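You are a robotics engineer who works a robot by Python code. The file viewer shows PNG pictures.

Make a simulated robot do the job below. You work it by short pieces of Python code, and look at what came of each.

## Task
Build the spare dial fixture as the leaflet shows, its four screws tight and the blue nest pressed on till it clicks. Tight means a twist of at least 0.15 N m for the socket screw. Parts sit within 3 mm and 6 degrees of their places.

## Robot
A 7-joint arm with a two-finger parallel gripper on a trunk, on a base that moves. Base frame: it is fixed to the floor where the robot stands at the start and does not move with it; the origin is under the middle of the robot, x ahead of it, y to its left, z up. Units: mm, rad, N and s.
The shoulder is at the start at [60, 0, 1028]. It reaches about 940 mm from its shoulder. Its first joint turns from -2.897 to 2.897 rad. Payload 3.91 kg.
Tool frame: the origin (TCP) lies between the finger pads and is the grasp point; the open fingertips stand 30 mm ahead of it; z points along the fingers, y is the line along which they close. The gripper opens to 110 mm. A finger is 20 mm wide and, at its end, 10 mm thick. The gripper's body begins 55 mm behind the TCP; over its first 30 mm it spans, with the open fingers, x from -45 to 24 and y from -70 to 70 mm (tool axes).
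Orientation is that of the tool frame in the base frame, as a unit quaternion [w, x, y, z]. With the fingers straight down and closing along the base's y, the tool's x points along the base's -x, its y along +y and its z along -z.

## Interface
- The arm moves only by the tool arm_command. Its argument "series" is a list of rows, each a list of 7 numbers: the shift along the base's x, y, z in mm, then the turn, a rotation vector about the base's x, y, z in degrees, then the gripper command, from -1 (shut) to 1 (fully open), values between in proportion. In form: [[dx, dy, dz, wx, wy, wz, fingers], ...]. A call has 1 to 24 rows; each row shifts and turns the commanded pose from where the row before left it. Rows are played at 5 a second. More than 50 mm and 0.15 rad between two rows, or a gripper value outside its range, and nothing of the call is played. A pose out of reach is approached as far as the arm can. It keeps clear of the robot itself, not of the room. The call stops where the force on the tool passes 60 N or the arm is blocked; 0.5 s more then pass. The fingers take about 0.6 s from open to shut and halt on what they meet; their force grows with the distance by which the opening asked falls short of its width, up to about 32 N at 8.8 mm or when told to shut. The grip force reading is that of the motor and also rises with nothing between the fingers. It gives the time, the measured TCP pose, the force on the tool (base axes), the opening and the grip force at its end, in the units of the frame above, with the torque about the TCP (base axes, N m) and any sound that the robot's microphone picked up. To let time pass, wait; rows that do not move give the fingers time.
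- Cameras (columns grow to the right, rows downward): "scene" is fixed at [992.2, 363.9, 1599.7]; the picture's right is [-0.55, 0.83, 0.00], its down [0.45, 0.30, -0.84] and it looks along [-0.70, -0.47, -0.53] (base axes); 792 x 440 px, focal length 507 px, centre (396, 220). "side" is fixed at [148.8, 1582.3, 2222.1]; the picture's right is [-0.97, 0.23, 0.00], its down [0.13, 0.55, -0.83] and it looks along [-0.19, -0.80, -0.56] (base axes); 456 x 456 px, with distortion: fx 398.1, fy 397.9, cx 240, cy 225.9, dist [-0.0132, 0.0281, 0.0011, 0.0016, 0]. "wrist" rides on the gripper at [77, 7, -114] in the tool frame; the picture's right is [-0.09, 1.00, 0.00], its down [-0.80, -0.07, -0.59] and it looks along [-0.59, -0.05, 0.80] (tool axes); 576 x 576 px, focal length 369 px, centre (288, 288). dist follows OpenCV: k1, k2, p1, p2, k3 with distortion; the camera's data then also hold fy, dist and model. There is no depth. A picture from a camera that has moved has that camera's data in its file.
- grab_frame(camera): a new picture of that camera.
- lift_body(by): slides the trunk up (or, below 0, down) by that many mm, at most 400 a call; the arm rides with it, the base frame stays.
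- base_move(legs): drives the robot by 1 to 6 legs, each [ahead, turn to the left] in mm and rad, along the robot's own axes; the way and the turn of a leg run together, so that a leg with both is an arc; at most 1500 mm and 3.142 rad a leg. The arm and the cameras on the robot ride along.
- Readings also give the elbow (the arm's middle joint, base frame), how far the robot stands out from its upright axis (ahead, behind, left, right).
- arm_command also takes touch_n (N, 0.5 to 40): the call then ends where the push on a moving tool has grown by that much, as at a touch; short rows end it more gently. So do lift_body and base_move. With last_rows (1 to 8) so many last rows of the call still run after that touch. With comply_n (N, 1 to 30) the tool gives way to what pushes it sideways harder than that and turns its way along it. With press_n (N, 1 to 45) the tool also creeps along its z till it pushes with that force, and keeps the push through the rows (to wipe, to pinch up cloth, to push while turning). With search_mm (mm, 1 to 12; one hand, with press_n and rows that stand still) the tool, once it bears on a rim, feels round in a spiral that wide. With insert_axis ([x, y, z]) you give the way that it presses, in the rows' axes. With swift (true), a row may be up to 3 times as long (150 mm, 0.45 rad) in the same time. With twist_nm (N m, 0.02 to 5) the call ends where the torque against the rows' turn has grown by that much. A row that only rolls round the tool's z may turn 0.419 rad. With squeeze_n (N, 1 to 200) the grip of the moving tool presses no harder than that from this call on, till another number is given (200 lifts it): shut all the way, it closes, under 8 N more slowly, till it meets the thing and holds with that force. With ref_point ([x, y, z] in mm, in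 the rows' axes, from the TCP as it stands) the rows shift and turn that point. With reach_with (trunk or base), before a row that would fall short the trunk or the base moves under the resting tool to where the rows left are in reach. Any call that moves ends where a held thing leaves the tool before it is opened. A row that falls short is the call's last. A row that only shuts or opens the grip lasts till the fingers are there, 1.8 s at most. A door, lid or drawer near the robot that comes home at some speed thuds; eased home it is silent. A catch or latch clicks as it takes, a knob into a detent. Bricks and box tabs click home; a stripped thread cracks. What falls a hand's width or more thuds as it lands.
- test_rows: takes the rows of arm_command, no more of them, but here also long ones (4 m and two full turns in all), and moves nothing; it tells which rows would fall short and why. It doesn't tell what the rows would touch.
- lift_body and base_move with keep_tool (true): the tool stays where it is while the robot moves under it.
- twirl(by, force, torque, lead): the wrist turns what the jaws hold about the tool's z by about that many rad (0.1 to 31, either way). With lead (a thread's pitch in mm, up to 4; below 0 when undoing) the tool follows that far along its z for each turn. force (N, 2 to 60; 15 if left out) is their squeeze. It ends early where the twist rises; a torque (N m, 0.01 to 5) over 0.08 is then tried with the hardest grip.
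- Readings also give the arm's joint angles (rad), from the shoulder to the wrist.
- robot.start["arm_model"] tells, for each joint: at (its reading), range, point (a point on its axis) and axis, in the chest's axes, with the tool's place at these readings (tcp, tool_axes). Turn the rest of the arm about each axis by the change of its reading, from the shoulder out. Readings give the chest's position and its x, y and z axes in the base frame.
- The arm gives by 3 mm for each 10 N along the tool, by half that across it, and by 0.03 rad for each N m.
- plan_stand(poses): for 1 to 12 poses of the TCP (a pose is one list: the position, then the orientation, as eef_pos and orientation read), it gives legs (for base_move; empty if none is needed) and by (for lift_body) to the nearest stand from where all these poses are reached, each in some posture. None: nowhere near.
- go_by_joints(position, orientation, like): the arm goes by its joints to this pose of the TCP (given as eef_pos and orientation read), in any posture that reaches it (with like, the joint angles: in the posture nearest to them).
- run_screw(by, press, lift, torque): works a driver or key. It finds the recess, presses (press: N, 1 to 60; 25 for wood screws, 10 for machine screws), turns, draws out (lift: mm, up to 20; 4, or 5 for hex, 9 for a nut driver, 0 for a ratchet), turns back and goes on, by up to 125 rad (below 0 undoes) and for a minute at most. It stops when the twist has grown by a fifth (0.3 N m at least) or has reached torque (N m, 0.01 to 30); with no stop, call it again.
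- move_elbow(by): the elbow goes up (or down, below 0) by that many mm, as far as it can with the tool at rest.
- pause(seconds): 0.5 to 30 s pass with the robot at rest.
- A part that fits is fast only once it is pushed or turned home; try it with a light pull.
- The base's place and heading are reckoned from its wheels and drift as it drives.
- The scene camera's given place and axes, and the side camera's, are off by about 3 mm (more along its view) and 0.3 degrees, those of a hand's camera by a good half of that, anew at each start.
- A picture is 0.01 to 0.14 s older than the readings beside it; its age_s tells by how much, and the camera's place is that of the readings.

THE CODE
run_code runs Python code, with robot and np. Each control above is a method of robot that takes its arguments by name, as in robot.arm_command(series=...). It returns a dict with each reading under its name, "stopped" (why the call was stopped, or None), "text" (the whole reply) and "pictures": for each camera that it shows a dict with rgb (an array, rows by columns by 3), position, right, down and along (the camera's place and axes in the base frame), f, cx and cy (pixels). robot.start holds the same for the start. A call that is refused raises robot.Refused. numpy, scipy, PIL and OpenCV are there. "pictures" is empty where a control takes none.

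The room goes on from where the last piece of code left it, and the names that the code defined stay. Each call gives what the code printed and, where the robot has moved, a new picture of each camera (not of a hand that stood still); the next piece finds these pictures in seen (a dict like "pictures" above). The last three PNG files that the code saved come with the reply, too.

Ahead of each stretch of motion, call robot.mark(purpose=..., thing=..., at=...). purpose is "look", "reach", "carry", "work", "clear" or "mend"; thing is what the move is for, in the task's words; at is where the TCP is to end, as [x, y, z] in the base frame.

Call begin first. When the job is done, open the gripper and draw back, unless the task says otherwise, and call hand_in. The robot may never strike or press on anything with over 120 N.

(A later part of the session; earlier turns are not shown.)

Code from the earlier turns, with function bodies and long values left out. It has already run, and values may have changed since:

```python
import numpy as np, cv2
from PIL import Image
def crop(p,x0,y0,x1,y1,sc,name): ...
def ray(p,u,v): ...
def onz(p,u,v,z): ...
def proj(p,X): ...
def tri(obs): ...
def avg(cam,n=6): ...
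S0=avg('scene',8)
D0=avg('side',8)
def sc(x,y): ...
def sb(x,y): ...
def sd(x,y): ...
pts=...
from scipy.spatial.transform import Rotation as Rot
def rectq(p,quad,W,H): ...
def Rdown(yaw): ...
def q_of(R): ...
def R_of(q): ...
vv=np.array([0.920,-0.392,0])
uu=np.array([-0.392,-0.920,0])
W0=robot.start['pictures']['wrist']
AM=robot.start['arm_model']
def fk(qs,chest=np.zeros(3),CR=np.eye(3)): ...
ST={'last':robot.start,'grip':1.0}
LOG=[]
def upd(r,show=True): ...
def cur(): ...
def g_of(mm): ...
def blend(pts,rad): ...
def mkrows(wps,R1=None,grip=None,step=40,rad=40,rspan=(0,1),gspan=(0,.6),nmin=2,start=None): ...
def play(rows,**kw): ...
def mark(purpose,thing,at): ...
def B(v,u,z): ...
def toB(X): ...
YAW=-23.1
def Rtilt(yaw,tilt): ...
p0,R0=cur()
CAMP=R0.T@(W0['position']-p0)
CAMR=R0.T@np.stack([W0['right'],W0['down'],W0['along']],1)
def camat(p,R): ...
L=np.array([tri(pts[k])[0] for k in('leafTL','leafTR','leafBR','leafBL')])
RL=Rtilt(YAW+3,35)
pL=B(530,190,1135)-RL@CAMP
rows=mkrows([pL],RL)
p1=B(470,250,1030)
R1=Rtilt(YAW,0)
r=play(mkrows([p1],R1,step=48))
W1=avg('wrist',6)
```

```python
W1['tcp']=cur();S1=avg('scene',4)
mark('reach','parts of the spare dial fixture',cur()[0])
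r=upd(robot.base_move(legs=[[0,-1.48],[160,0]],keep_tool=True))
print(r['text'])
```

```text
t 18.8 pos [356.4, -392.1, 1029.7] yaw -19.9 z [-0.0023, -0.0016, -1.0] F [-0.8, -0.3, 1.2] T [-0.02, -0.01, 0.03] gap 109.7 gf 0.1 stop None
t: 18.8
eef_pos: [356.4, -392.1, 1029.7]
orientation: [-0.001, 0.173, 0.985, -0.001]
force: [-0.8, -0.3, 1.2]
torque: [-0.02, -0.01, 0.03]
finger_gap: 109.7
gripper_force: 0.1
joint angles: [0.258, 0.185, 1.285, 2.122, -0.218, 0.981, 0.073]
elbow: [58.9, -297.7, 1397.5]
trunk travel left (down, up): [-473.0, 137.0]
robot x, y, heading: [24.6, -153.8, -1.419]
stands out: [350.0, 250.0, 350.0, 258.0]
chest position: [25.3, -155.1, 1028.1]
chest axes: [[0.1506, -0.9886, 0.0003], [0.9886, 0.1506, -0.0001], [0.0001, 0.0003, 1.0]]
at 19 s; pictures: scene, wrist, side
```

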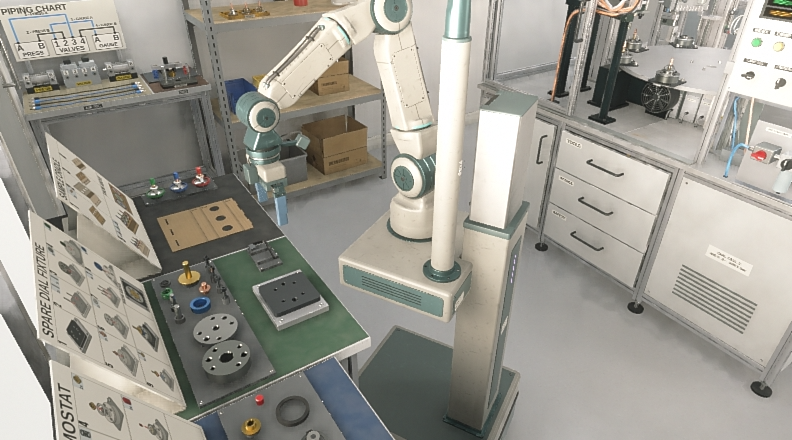

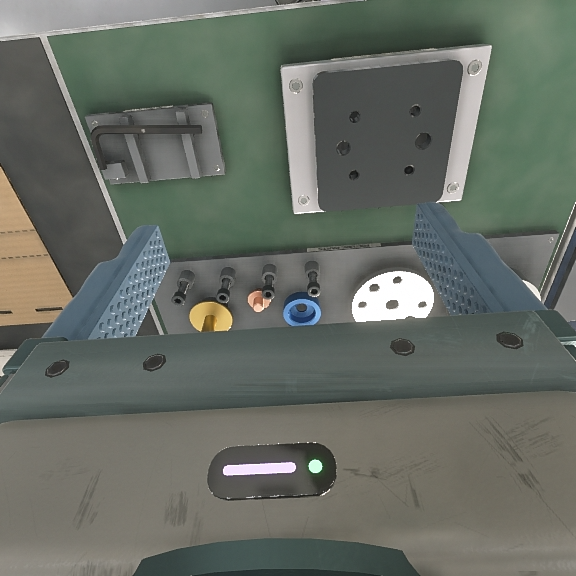

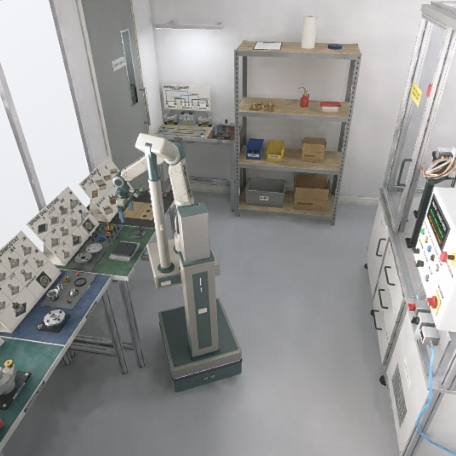

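```python
def wpic(n=6):
    p=avg('wrist',n);p['tcp']=cur();p['q']=ST['last']['joint angles'];p['gap']=ST['last']['finger_gap'];return p
W2=wpic()
g1=cv2.cvtColor(W1['rgb'],cv2.COLOR_RGB2GRAY);g2=cv2.cvtColor(W2['rgb'],cv2.COLOR_RGB2GRAY)
m=np.zeros_like(g1);m[35:200,80:500]=255
f1=cv2.goodFeaturesToTrack(g1,60,0.02,8,mask=m);f2,st,_=cv2.calcOpticalFlowPyrLK(g1,g2,f1,None,winSize=(15,15))
A=np.array([onz(W1,*f[0],825) for f in f1]);Bq=np.array([onz(W2,*f[0],825) for f in f2])
a=A[:,:2]-A[:,:2].mean(0);b=Bq[:,:2]-Bq[:,:2].mean(0)
th=np.arctan2((a[:,0]*b[:,1]-a[:,1]*b[:,0]).sum(),(a*b).sum())
DR=Rot.from_euler('z',th).as_matrix();DT=Bq.mean(0)-DR@A.mean(0)
print(np.degrees(th),DT,np.abs(A@DR.T+DT-Bq).mean(0))
S2=avg('scene',6);print(S2['position'],S2['right'])
def fixcam(p):
    p=dict(p);p['position']=DR@p['position']+DT
    for k in('right','down','along'):p[k]=DR@p[k]
    return p
vv0,uu0=vv/np.linalg.norm(vv),uu/np.linalg.norm(uu)
vv=DR@vv0;uu=DR@uu0
def B(v,u,z): return v*vv+u*uu+np.array([0,0,z])+DT
def toB(X): X=np.array(X)-DT;return np.array([X@vv,X@uu,X[2]])
YAW=np.degrees(np.arctan2(vv[1],vv[0]));print(YAW,toB(cur()[0]))
L=L@DR.T+DT
def ortho(p,z,v0,v1,u0,u1,s,name=None):
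    U,V=np.meshgrid(np.arange(u0,u1,1/s),np.arange(v1,v0,-1/s))
    X=V[...,None]*vv+U[...,None]*uu+np.array([0,0,z])+DT
    uv=proj(p,X).astype(np.float32);im=cv2.remap(p['rgb'],uv[...,0],uv[...,1],cv2.INTER_CUBIC)
    if name: Image.fromarray(im).save(name)
    return im
ortho(W2,835,380,680,60,440,3.5,'a.png');
for tl,cv_,cz in((22,480,1125),(46,560,1100)):
    RL=Rtilt(YAW,tl);pL=B(cv_,225,cz)-RL@CAMP
    print(pL,toB(pL),proj(camat(pL,RL),L).tolist())
```

```text
2.9290945137746913 [0.52 2.43 0.  ] [0.77 1.85 0.  ]
[ 992.1  363.8 1599.7] [-0.55  0.83  0.  ]
-20.149126892266167 [ 470.   247.8 1029.7]
[ 478.5  -419.65 1048.91] [ 594.11  231.6  1048.91] [[534.8958282544323, 438.9509932526571], [149.95282486043467, 459.72951472731086], [131.8973347628017, 194.11591068445173], [508.46681570994565, 155.00184899239315]]
[ 573.39 -454.47 1076.9 ] [ 695.2  231.6 1076.9] [[552.2458785356428, 282.8930437700616], [118.40408459836536, 315.6967175538574], [-0.6866399395891563, -75.51091758197276], [640.8812281945673, -171.0752505627163]]
at 19 s; pictures: a.png
```

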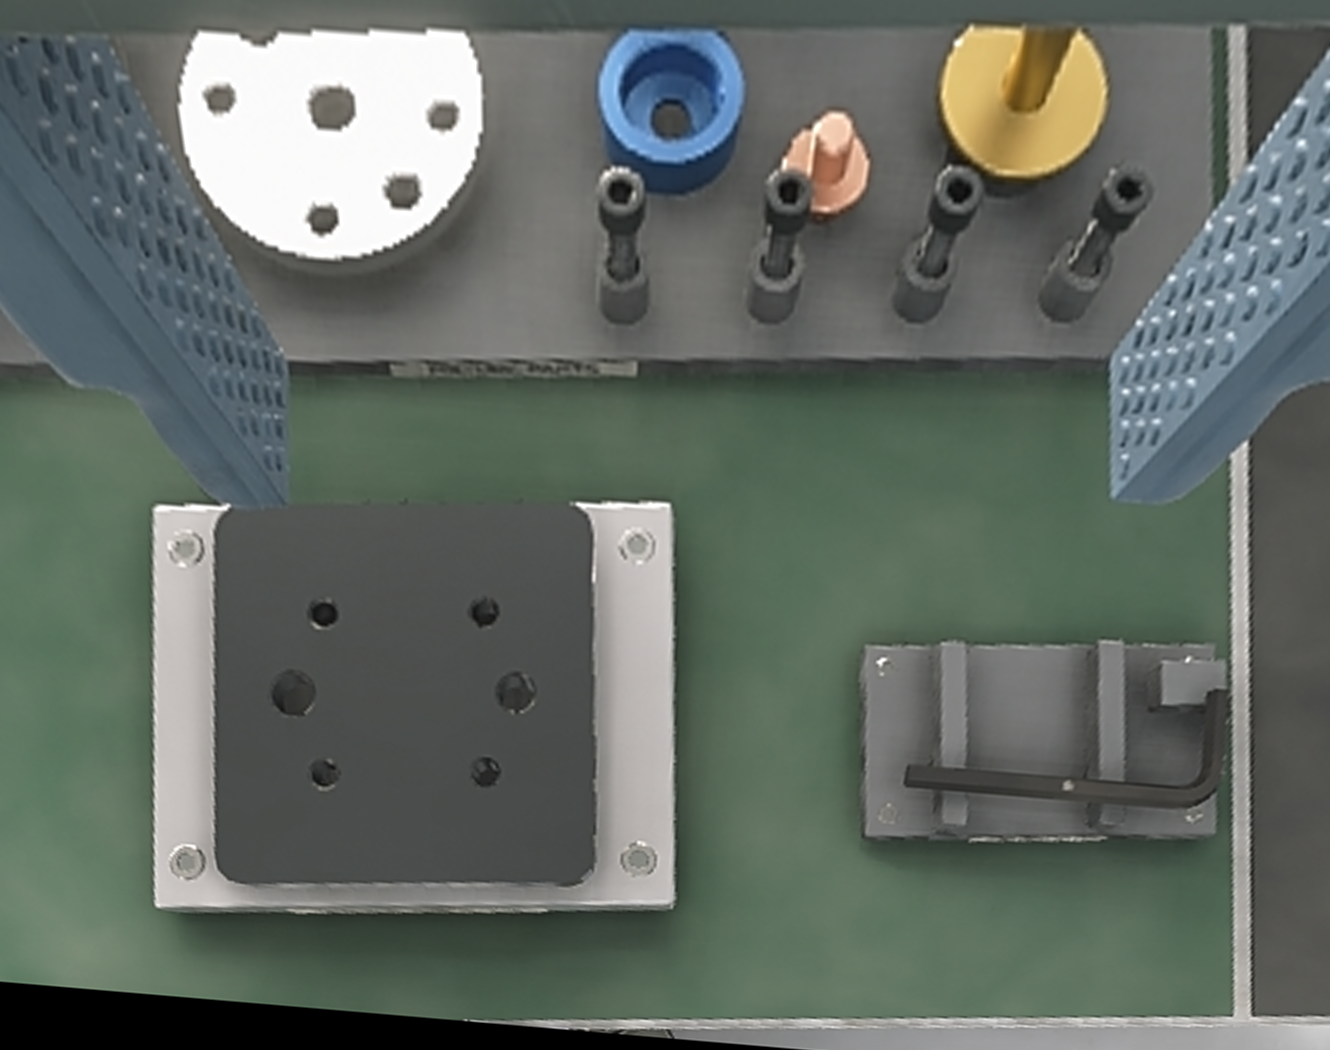

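```python
RL=Rtilt(YAW,20);pL=B(500,215,1110)-RL@CAMP
mark('look','leaflet',pL)
r=play(mkrows([pL],RL,step=45))
W3=wpic()
ortho(W3,825,560,780,-10,420,3.2,'a.png');
Image.fromarray(rectq(W3,proj(W3,L),1236,900)).save('b.png')
```

```text
t 20.5 pos [499.5, -416.1, 1028.7] yaw -20.0 z [0.3199, -0.1144, -0.9405] F [-0.6, 0.4, -0.4] T [-0.02, -0.02, 0.0] gap 109.7 gf 0.1 stop None
    ["joints allow a turn about the tool's z of: [2.967, -3.84]"]
at 20 s; pictures: scene, wrist, side, a.png, b.png
```

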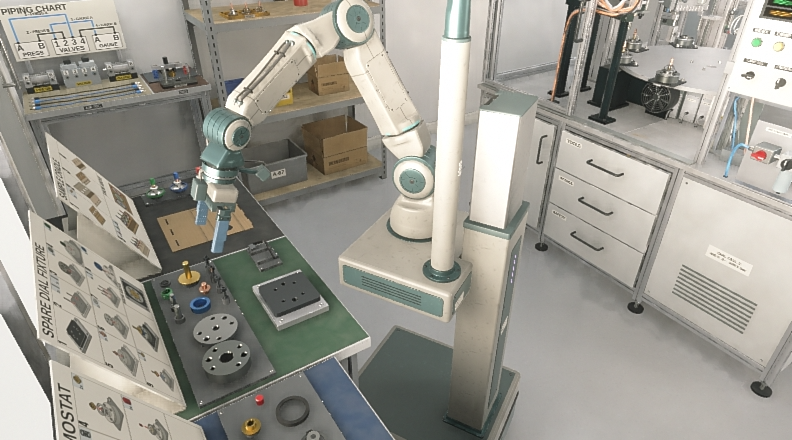

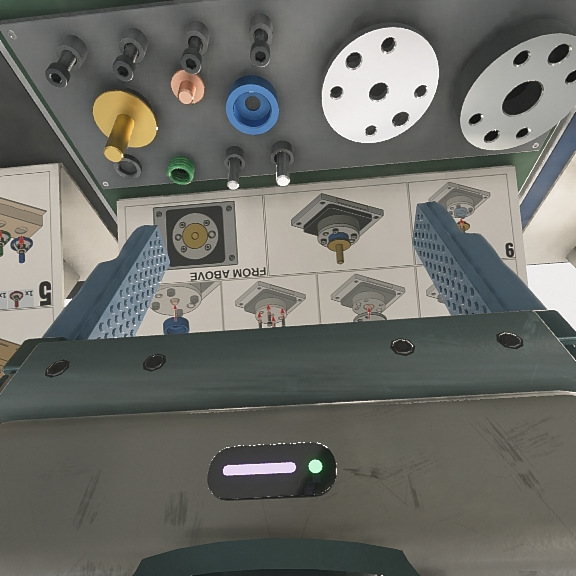

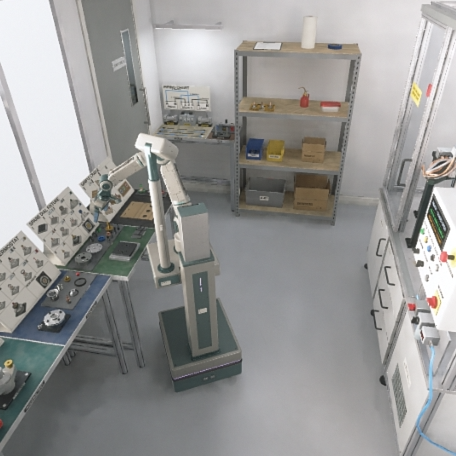

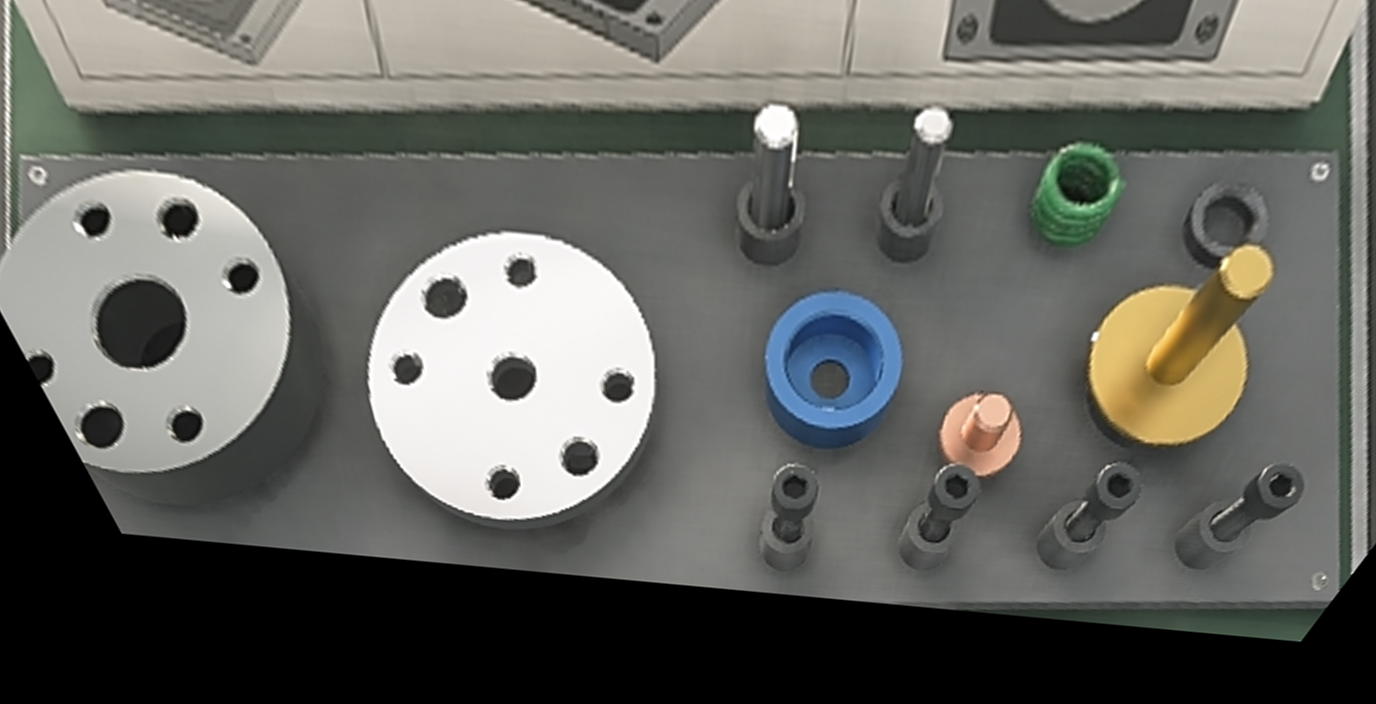

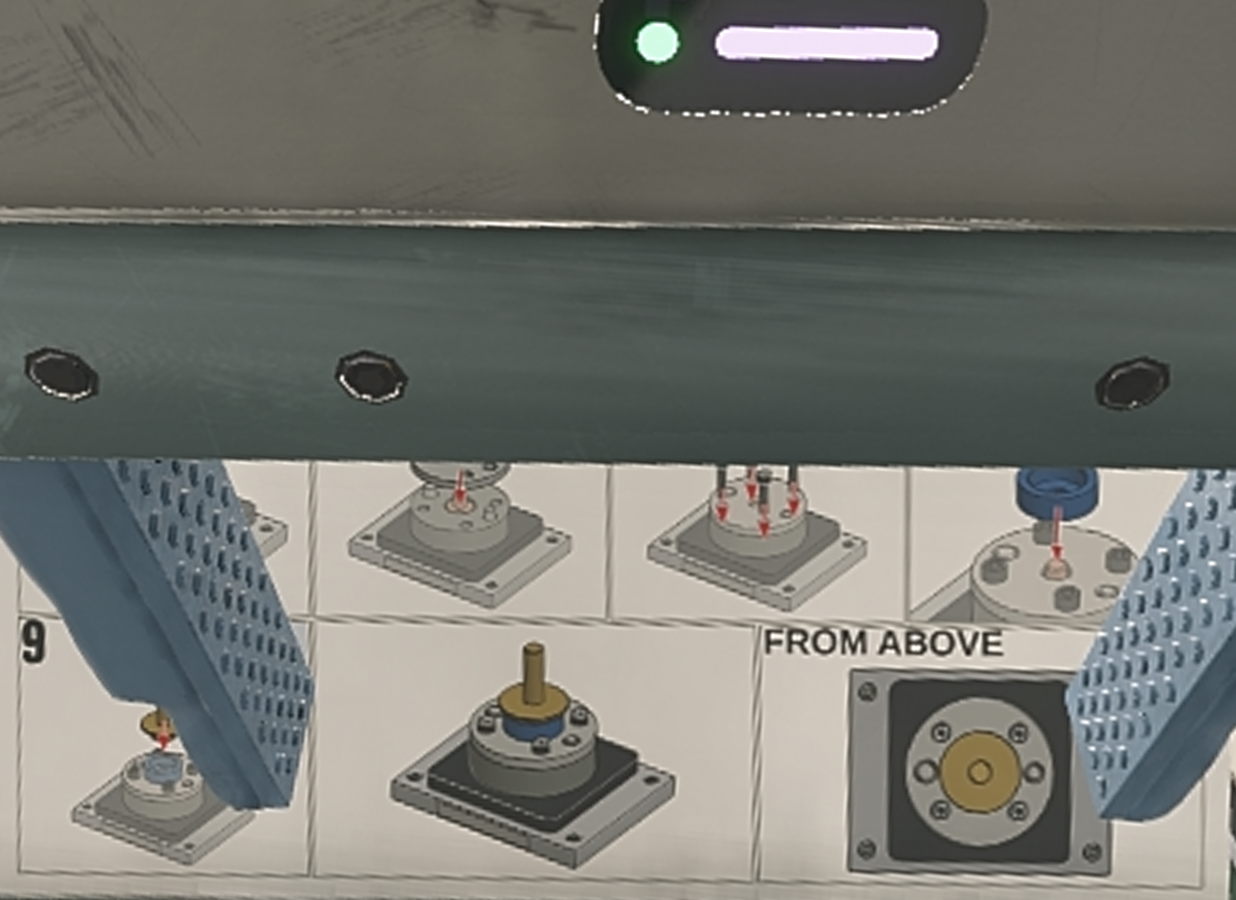

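```python
RL=Rtilt(YAW,52);pL=B(575,228,1050)-RL@CAMP
print(toB(pL),proj(camat(pL,RL),L))
mark('look','leaflet',pL)
r=play(mkrows([pL],RL,step=45))
W4=wpic()
Image.fromarray(rectq(W4,proj(W4,L),1648,1200)[100:900]).save('b.png')
```

```text
[ 711.87  234.6  1041.16] [[ 569.55  296.52]
 [ 113.31  330.68]
 [ -59.86 -107.86]
 [ 734.46 -233.94]]
t 22.4 pos [587.5, -463.8, 1041.4] yaw -20.7 z [0.7421, -0.2729, -0.6122] F [-0.1, -0.1, 0.2] T [0.02, 0.01, 0.03] gap 109.7 gf 0.1 stop None
    ["joints allow a turn about the tool's z of: [5.585, -5.585]"]
at 22 s; pictures: scene, wrist, side, b.png
```

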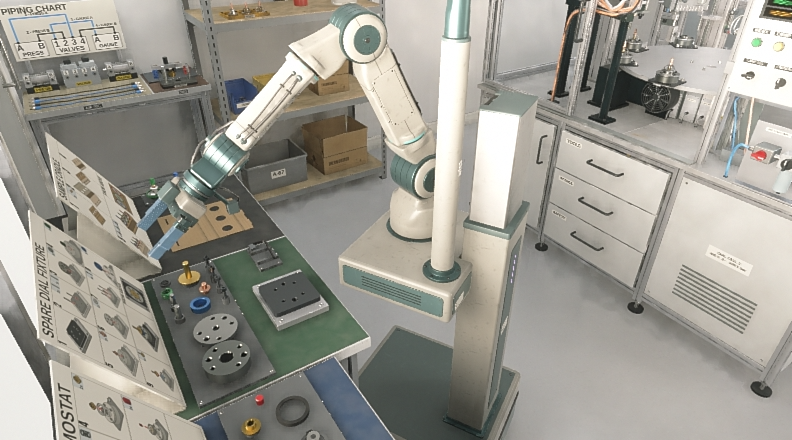

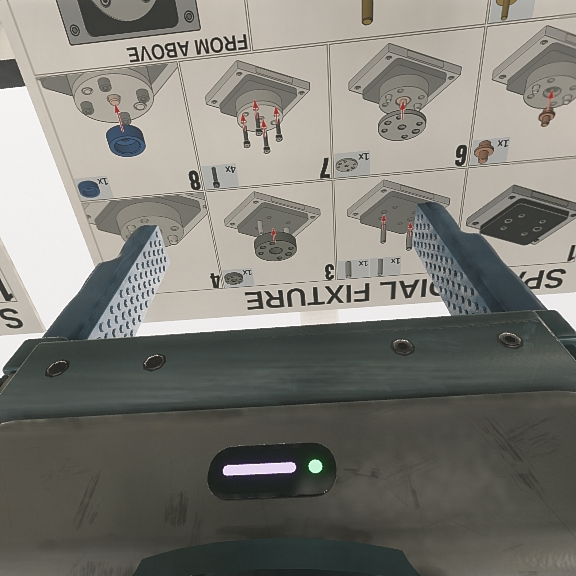

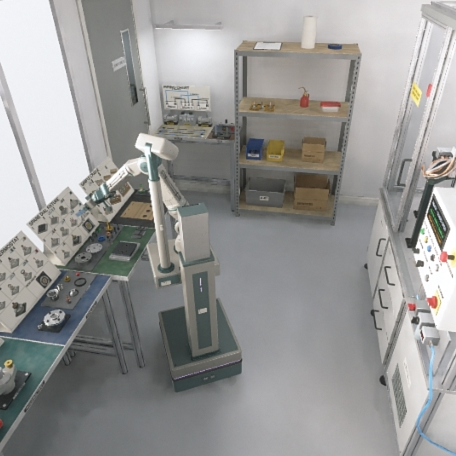

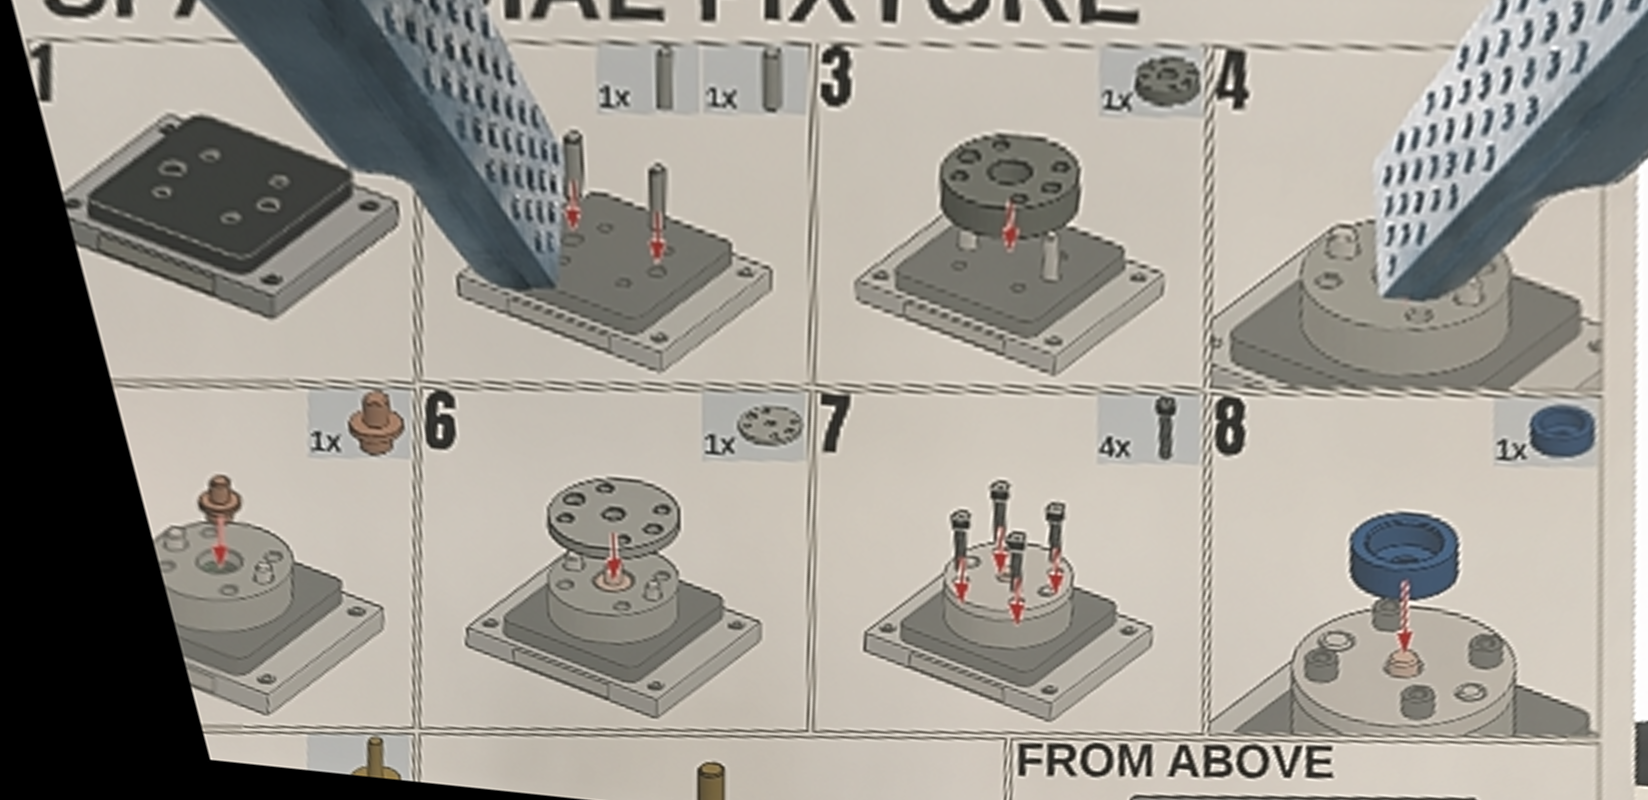

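```python
SC=fixcam(S0)
def o3(x,y): return (W3,*proj(W3,B(780-y/3.2,-10+x/3.2,825)))
def o2(x,y): return (W2,*proj(W2,B(680-y/3.5,60+x/3.5,835)))
def s5(x,y): return (SC,130+(x+.5)/5-.5,220+(y+.5)/5-.5)
def s12(x,y): return (SC,145+(x+.5)/12-.5,250+(y+.5)/12-.5)
OB=dict(pinL=[o3(776,125),s12(376,680)],pinS=[o3(933,125),s12(322,540)],spring=[o3(1085,178),s12(261,497)],
 copper=[o3(992,412),o2(835,130),s12(705,407)],blue=[o3(835,358),o2(671,92),s12(660,637)],brass=[o3(1247,271),s12(485,157)],
 disc=[o3(512,376),o2(332,106),s5(428,540)],body=[o3(140,322),s5(482,686)],
 s1=[o3(795,485),o2(621,188),s12(945,465)],s2=[o3(957,485),o2(790,188)],s3=[o3(1119,484),o2(959,187)],s4=[o3(1281,484),o2(1130,187)],
 hL=[o2(294,692),s5(823,396)],hS=[o2(516,691),s5(766,320)],hA=[o2(323,612),s5(767,404)],hB=[o2(484,611),s5(728,347)],hC=[o2(485,772),s5(820,313)],hD=[o2(324,773),s5(863,368)],
 tray1=[o3(1319,171),s5(119,299)],tray2=[o3(39,175),s5(355,912)],tray3=[o3(1319,581),s5(400,207)])
for k,v in OB.items():
    X,e=tri(v);print(k,toB(X),e, toB(tri(v[:2])[0]) if len(v)==3 else '')
```

```text
pinL [715.29 230.54 854.74] [0.61, 0.61] 
pinS [714.42 274.21 855.91] [0.52, 0.52] 
spring [719.3  326.46 831.28] [0.22, 0.22] 
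copper [641.79 296.9  838.54] [2.37, 1.81, 0.82] [652.22 300.59 823.34]
blue [665.44 251.46 824.41] [2.72, 2.22, 0.68] [680.44 253.07 803.61]
brass [661.82 351.51 873.84] [0.29, 0.29] 
disc [659.51 151.09 825.73] [2.36, 1.81, 0.79] [672.62 146.42 807.31]
body [668.18  43.29 840.41] [1.51, 1.51] 
s1 [612.54 236.39 853.81] [2.81, 1.39, 2.73] [621.   237.34 841.92]
s2 [620.71 284.66 842.41] [0.01, 0.01] 
s3 [620.63 331.75 843.06] [0.16, 0.16] 
s4 [620.78 379.4  842.8 ] [0.1, 0.1] 
hL [482.5  141.43 828.91] [1.63, 1.63] 
hS [482.94 206.19 829.26] [1.37, 1.37] 
hA [505.88 150.03 829.19] [1.43, 1.43] 
hB [505.82 196.89 829.88] [1.54, 1.54] 
hC [459.4  197.14 829.  ] [1.4, 1.4] 
hD [458.97 149.97 828.3 ] [1.71, 1.71] 
tray1 [734.36 408.66 815.96] [0.54, 0.54] 
tray2 [736.98  -9.54 809.49] [0.5, 0.5] 
tray3 [599.69 405.17 819.45] [0.81, 0.81]
at 22 s; pictures: none, as the robot has not moved
```

```python
RD=Rtilt(YAW,0)
p=B(717,230.5,925)
mark('reach','thick dowel pin',B(717,230.5,865))
r=play(mkrows([B(717,230.5,990),p],RD,grip=g_of(34),step=35,rspan=(0,.9),gspan=(.2,.9)))
print(toB(cur()[0]),r['joint angles'])
W5=wpic()
def wview(p,name,x0=138,y0=0,x1=438,y1=340,s=3): 
    c=cv2.resize(np.ascontiguousarray(p['rgb'][y0:y1,x0:x1]),None,fx=s,fy=s,interpolation=cv2.INTER_CUBIC);Image.fromarray(c).save(name)
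wview(W5,'a.png',0,0,576,340,2.5)
```

```text
t 25.1 pos [594.9, -461.2, 926.5] yaw -19.9 z [-0.0043, -0.0013, -1.0] F [-0.5, 0.1, 0.0] T [0.01, 0.01, 0.01] gap 35.6 gf 0.1 stop None
    ["joints allow a turn about the tool's z of: [3.665, -3.491]"]
[717.71 230.51 926.5 ] [-0.538, 0.932, 0.853, 1.332, -0.712, 1.194, 0.374]
at 25 s; pictures: scene, wrist, side, a.png
```

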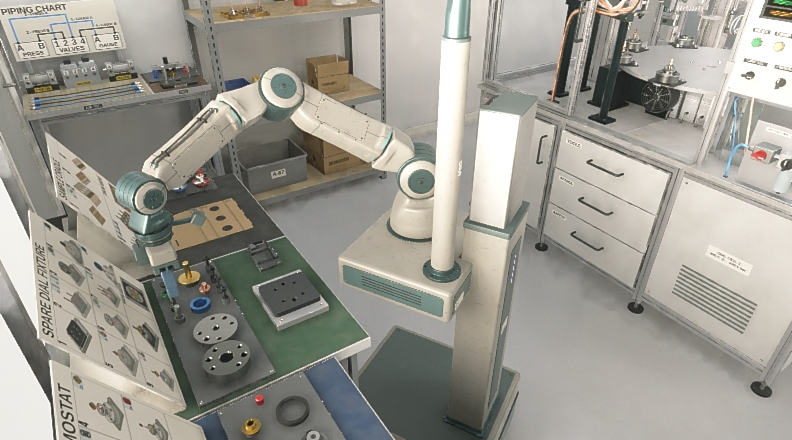

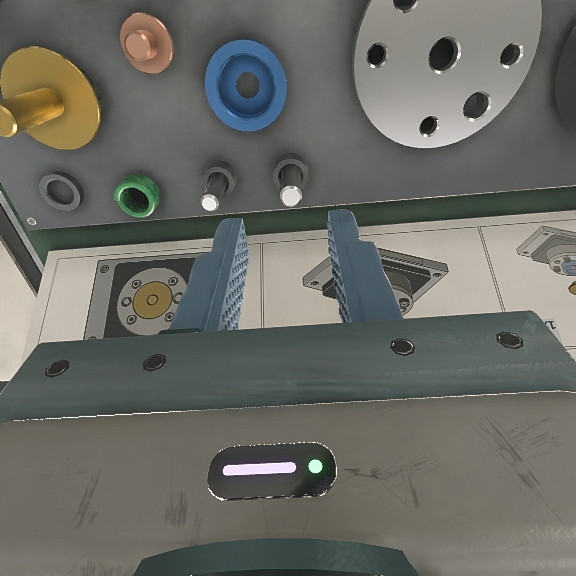

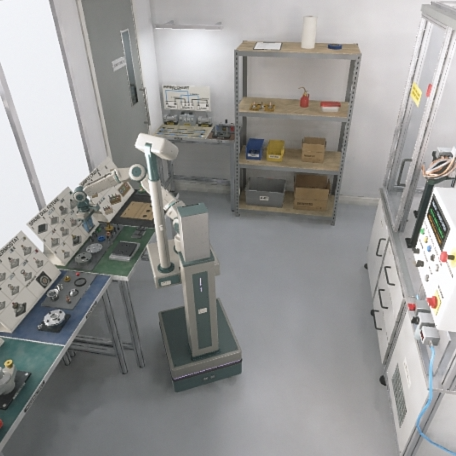

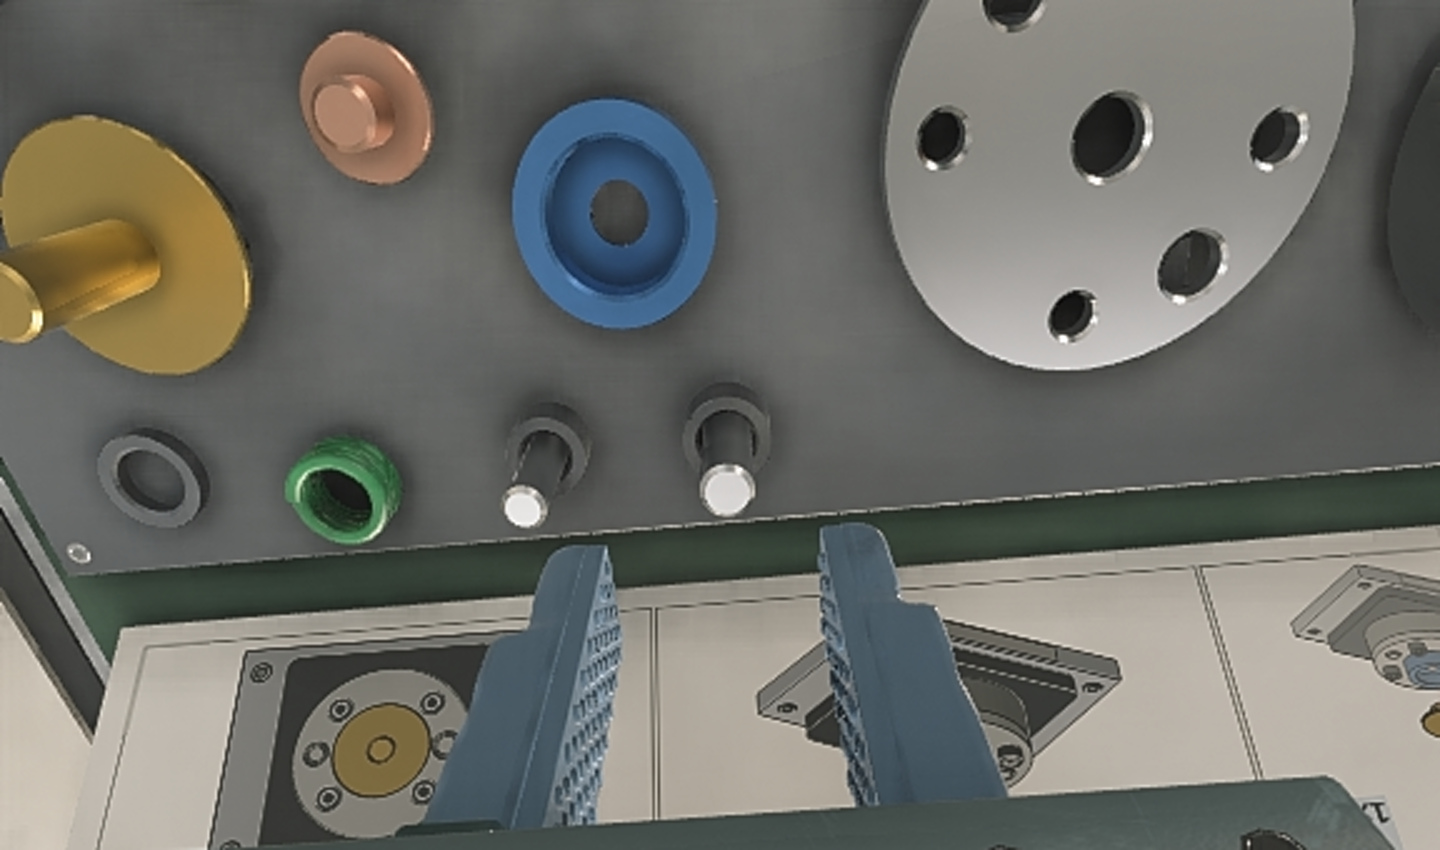

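```python
from scipy.optimize import minimize,least_squares
from scipy.ndimage import map_coordinates,gaussian_filter
def fitc(p,X,r,arc=None,dr=.45,fixr=False,sig=.6,rng=1.5):
    im=gaussian_filter(p['rgb'].astype(float),(sig,sig,0))
    a=np.radians(np.linspace(0,360,90,endpoint=False) if arc is None else np.concatenate([np.linspace(x,y,max(6,int((y-x)/4))) for x,y in arc]))
    D=np.cos(a)[:,None]*uu+np.sin(a)[:,None]*vv
    def smp(C,rr):
        uv=proj(p,C+D*rr);return np.stack([map_coordinates(im[...,k],[uv[:,1],uv[:,0]],order=1,mode='nearest') for k in range(3)],1)
    def cost(x):
        C=X+x[0]*vv+x[1]*uu;rr=r if fixr else r+x[2]
        return -np.mean(np.linalg.norm(smp(C,rr+dr)-smp(C,rr-dr),axis=1)**.7)
    gs=np.linspace(-rng,rng,9)
    best=min(([x,y,z] for x in gs for y in gs for z in((0,) if fixr else(-.4,0,.4))),key=cost)
    x=minimize(cost,best,method='Nelder-Mead',options=dict(initial_simplex=np.array(best)+np.r_[np.zeros((1,3)),np.eye(3)*.2],xatol=.01,fatol=.001)).x
    return X+x[0]*vv+x[1]*uu,(r if fixr else r+x[2])
def w25(p,x,y): return (p,(x+.5)/2.5-.5,(y+.5)/2.5-.5)
def tric(obs,z,r,**kw):
    o=[];rs=[]
    for p,u,v in obs:
        C,rr=fitc(p,onz(p,u,v,z),r,**kw);o.append((p,*proj(p,C)));rs.append((p,rr))
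    X,e=tri(o);return X,e,[round(float(rr*(p['position'][2]-X[2])/(p['position'][2]-z)),2) for p,rr in rs],o
FT={}
for k,obs,z,r in [('pinL',[o3(776,125),w25(W5,727,490)],855,6),('pinS',[o3(933,125),w25(W5,524,506)],855,5),('spring',[o3(1085,178),w25(W5,337,498)],831,7.5),
 ('copper',[o2(835,130),o3(992,412),w25(W5,341,116)],835,5),('cflange',[o3(981,434),w25(W5,366,107)],825,12.5),('blue',[o2(671,92),o3(835,358),w25(W5,614,218)],825,21),
 ('disc',[o2(332,106),o3(512,376),w25(W5,1112,137)],822,45),('discL',[o3(444,297),w25(W5,1193,265)],822,6.7),('discA',[o3(520,270),w25(W5,1073,315)],822,5),('discB',[o2(443,115),o3(617,385),w25(W5,943,137)],822,5),('discC',[o2(220,99),o3(405,368),w25(W5,1279,137)],822,5),
 ('bflange',[o2(1024,93),o3(1168,365),w25(W5,125,250)],825,25),('tray1',[o3(1319,171),w25(W5,78,552)],810,2.5)]:
    X,e,rs,o=tric(obs,z,r);FT[k]=o;print(k,toB(X),e,rs,toB(tri(o[-2:])[0]))
```

```text
pinL [714.64 230.29 855.98] [0.45, 0.45] [6.02, 5.53] [714.64 230.29 855.98]
pinS [715.54 273.62 854.81] [0.96, 0.96] [4.96, 4.55] [715.54 273.62 854.81]
spring [722.   326.48 827.2 ] [1.2, 1.2] [8.28, 8.33] [722.   326.48 827.2 ]
copper [646.38 297.57 831.68] [1.21, 2.0, 1.82] [5.58, 4.86, 5.57] [645.64 295.77 836.26]
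cflange [645.27 295.81 822.98] [1.17, 1.17] [12.47, 12.39] [645.27 295.81 822.98]
blue [669.4  251.   818.68] [1.49, 1.76, 1.32] [21.54, 21.69, 21.42] [667.95 249.83 824.57]
disc [662.83 149.4  821.28] [1.57, 1.65, 0.72] [45.26, 45.33, 44.72] [661.96 150.22 825.95]
discL [686.21 129.82 825.63] [0.55, 0.55] [6.32, 6.27] [686.21 129.82 825.63]
discA [693.78 153.51 826.4 ] [0.43, 0.43] [4.42, 4.55] [693.78 153.51 826.4 ]
discB [659.7  182.95 821.04] [1.35, 1.35, 0.69] [4.47, 4.7, 4.52] [658.95 183.08 825.03]
discC [665.43 116.45 820.67] [1.37, 1.58, 0.52] [4.33, 4.65, 4.57] [664.68 117.7  824.71]
bflange [667.14 356.76 819.5 ] [1.22, 1.82, 1.84] [24.9, 24.98, 24.87] [665.93 353.8  823.98]
tray1 [738.4  411.41 808.35] [1.66, 1.66] [2.83, 2.93] [738.4  411.41 808.35]
at 25 s; pictures: none, as the robot has not moved
```

```python
p=B(715.3,230.0,866)
r=play(mkrows([p],RD,step=25))
print(toB(cur()[0]),r['joint angles'])
W6=wpic();S6=fixcam(avg('scene',6))
wview(W6,'a.png',0,0,576,340,2.5);crop(S6,145,250,240,330,12,'c.png')
```

```text
t 26.2 pos [591.1, -460.7, 865.3] yaw -19.9 z [-0.0027, -0.0036, -1.0] F [0.8, -0.5, 0.6] T [0.01, -0.02, 0.03] gap 35.6 gf 0.0 stop None
    ["joints allow a turn about the tool's z of: [3.665, -3.665]"]
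[713.97 231.35 865.3 ] [-0.553, 0.995, 0.796, 1.382, -0.754, 1.08, 0.405]
at 26 s; pictures: scene, wrist, side, a.png, c.png
```

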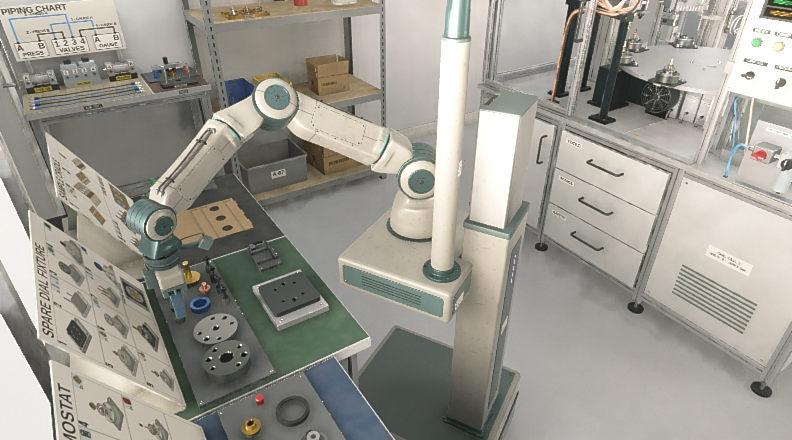

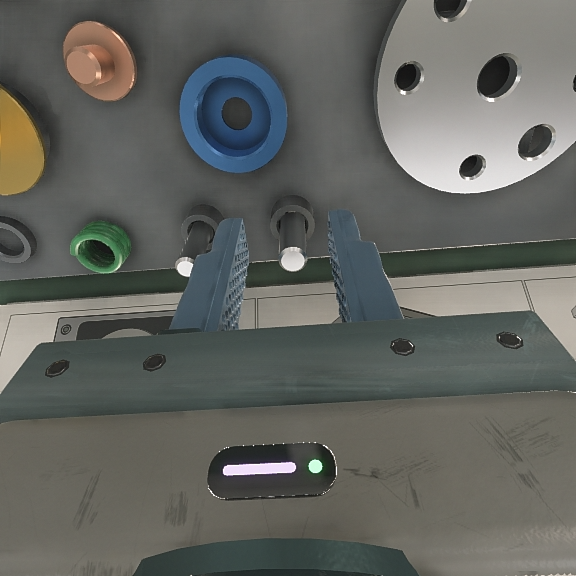

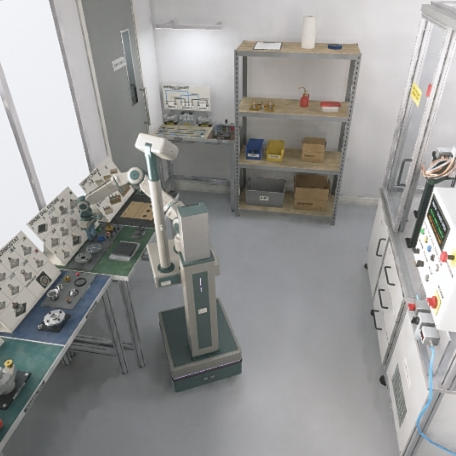

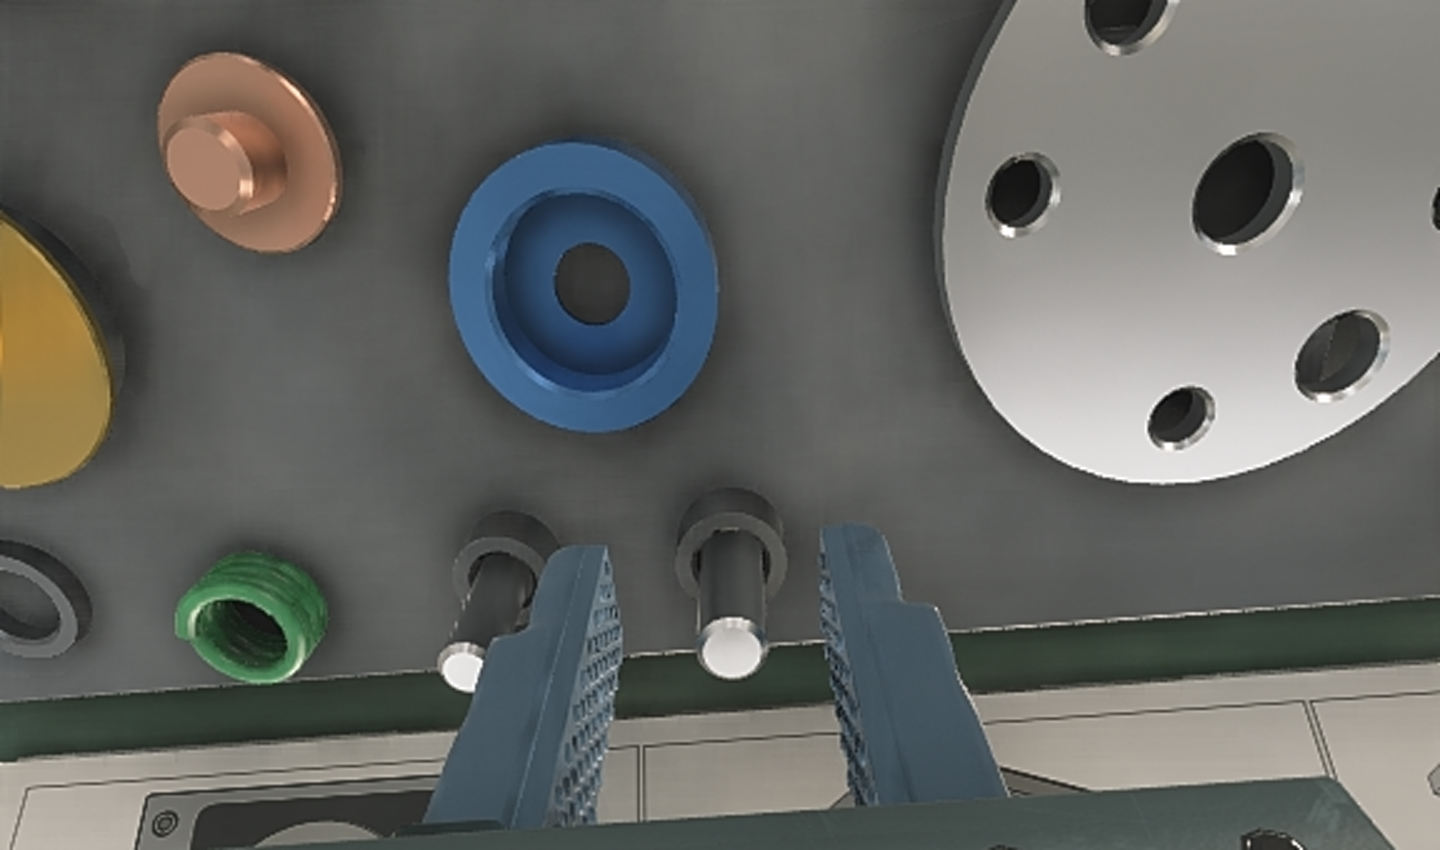

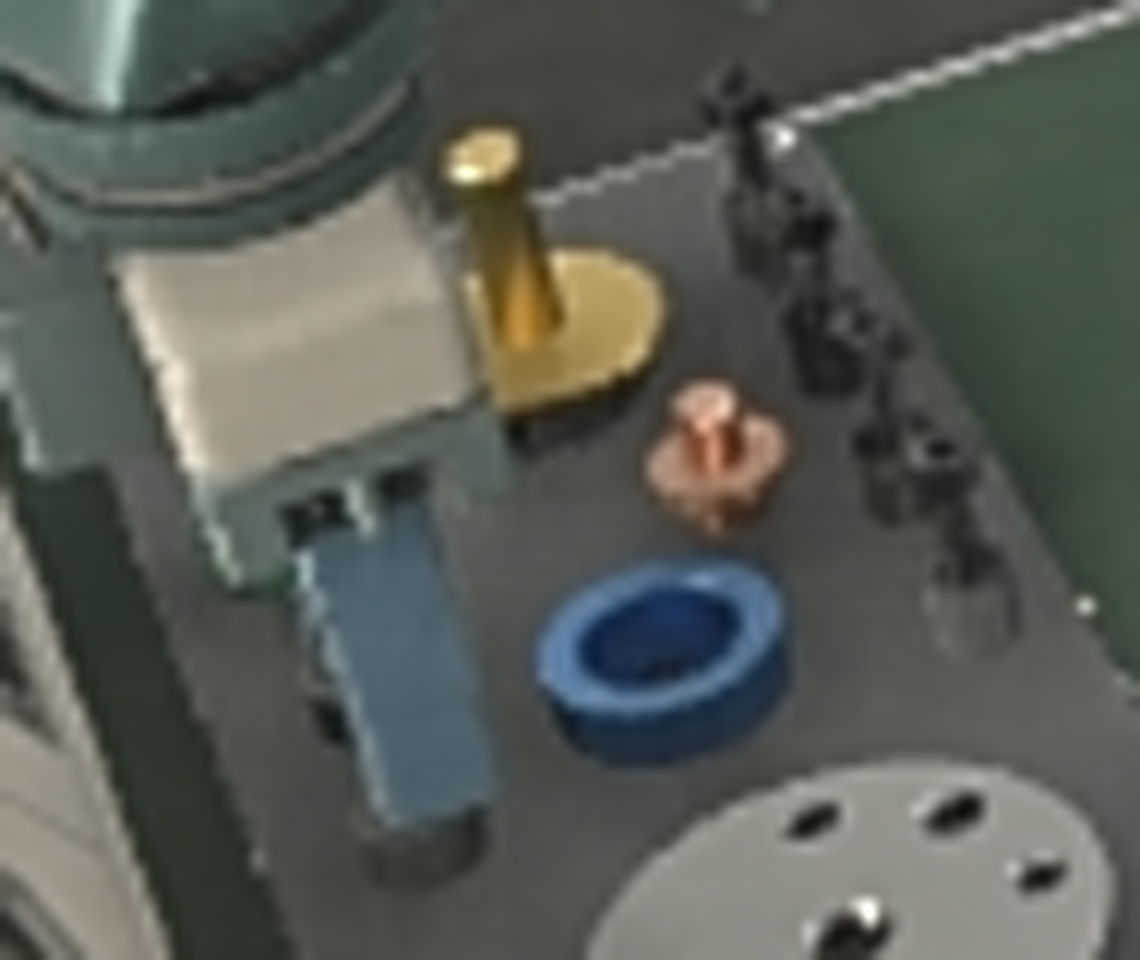

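```python
def addobs(k,ob,z,r,**kw):
    p,u,v=ob;C,rr=fitc(p,onz(p,u,v,z),r,**kw);FT.setdefault(k,[]);FT[k]=[o for o in FT[k] if o[0] is not p]+[(p,*proj(p,C))];return C,rr
for k,ob,z,r in [('pinL',w25(W6,733,647),854,6),('pinL',w25(W5,727,490),854,6),('cflange',w25(W6,248,156),823,12.5),('blue',w25(W6,584,294),825,21.5),('disc',w25(W6,1249,194),825,45),('discL',w25(W6,1342,356),825,6.3),('discA',w25(W6,1181,418),825,4.5),('discB',w25(W6,1023,195),825,4.5),('holdL',w25(W6,732,558),820,9),('holdL',w25(W5,727,437),820,9)]:
    C,rr=addobs(k,ob,z,r,fixr=k=='pinL');print(k,toB(C),round(rr,2))
for k in FT:
    o=[x for x in FT[k] if x[0] is W5 or x[0] is W6]
    if len(o)==2: X,e=tri(o);print(k,toB(X),e)
wview(W6,'a.png',210,180,370,300,8)
TC=camat(np.zeros(3),np.eye(3))
for n,P in dict(a=[10,-17.8,30],b=[-10,-17.8,30],c=[10,17.8,30],d=[-10,17.8,30],e=[0,0,10],f=[0,0,30],g=[0,0,55]).items():
    uv=proj(TC,P);print(n,P,(uv+.5-[210,180])*8-.5)
for W in (W1,W2,W3,W4,W5,W6):
    p,R=W['tcp'];A=np.stack([W['right'],W['down'],W['along']],1);Rw=A@CAMR.T
    print(Rw.T@(W['position']-p),np.degrees(Rot.from_matrix(Rw@R.T).as_rotvec()))
```

```text
pinL [715.03 230.97 854.  ] 6
pinL [715.64 229.93 854.  ] 6
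cflange [645.02 295.89 823.  ] 12.36
blue [667.61 250.2  825.  ] 20.78
disc [661.69 151.15 825.  ] 43.98
discL [685.76 131.2  825.  ] 6.27
discA [693.74 154.59 825.  ] 4.6
discB [658.64 184.28 825.  ] 4.51
holdL [718.28 229.55 820.  ] 9.0
holdL [714.84 230.01 820.  ] 8.41
pinL [716.66 230.55 851.41] [0.52, 0.52]
cflange [644.75 291.37 832.93] [0.2, 0.2]
blue [667.06 249.07 829.28] [0.53, 0.53]
disc [662.78 147.64 817.76] [0.07, 0.07]
discL [687.45 127.69 819.33] [0.11, 0.11]
discA [695.62 151.79 819.31] [0.28, 0.28]
discB [660.12 180.99 813.07] [0.2, 0.2]
holdL [707.77 229.24 840.78] [0.21, 0.21]
a [10, -17.8, 30] [282.93 308.38]
b [-10, -17.8, 30] [338.62 628.78]
c [10, 17.8, 30] [956.37 252.58]
d [-10, 17.8, 30] [964.71 580.61]
e [0, 0, 10] [635.01 644.14]
f [0, 0, 30] [634.33 448.69]
g [0, 0, 55] [633.66 253.09]
[  77.11    6.43 -112.67] [-0.12  0.04  0.1 ]
[  76.65    4.8  -113.59] [-0.04  0.26  0.07]
[  77.      5.02 -114.66] [-0.13 -0.05  0.  ]
[  78.5     6.07 -113.99] [-0.18  0.29  0.11]
[  77.48    6.4  -111.29] [-0.02  0.05 -0.  ]
[  76.91    5.76 -113.9 ] [0.06 0.15 0.1 ]
at 26 s; pictures: a.png
```

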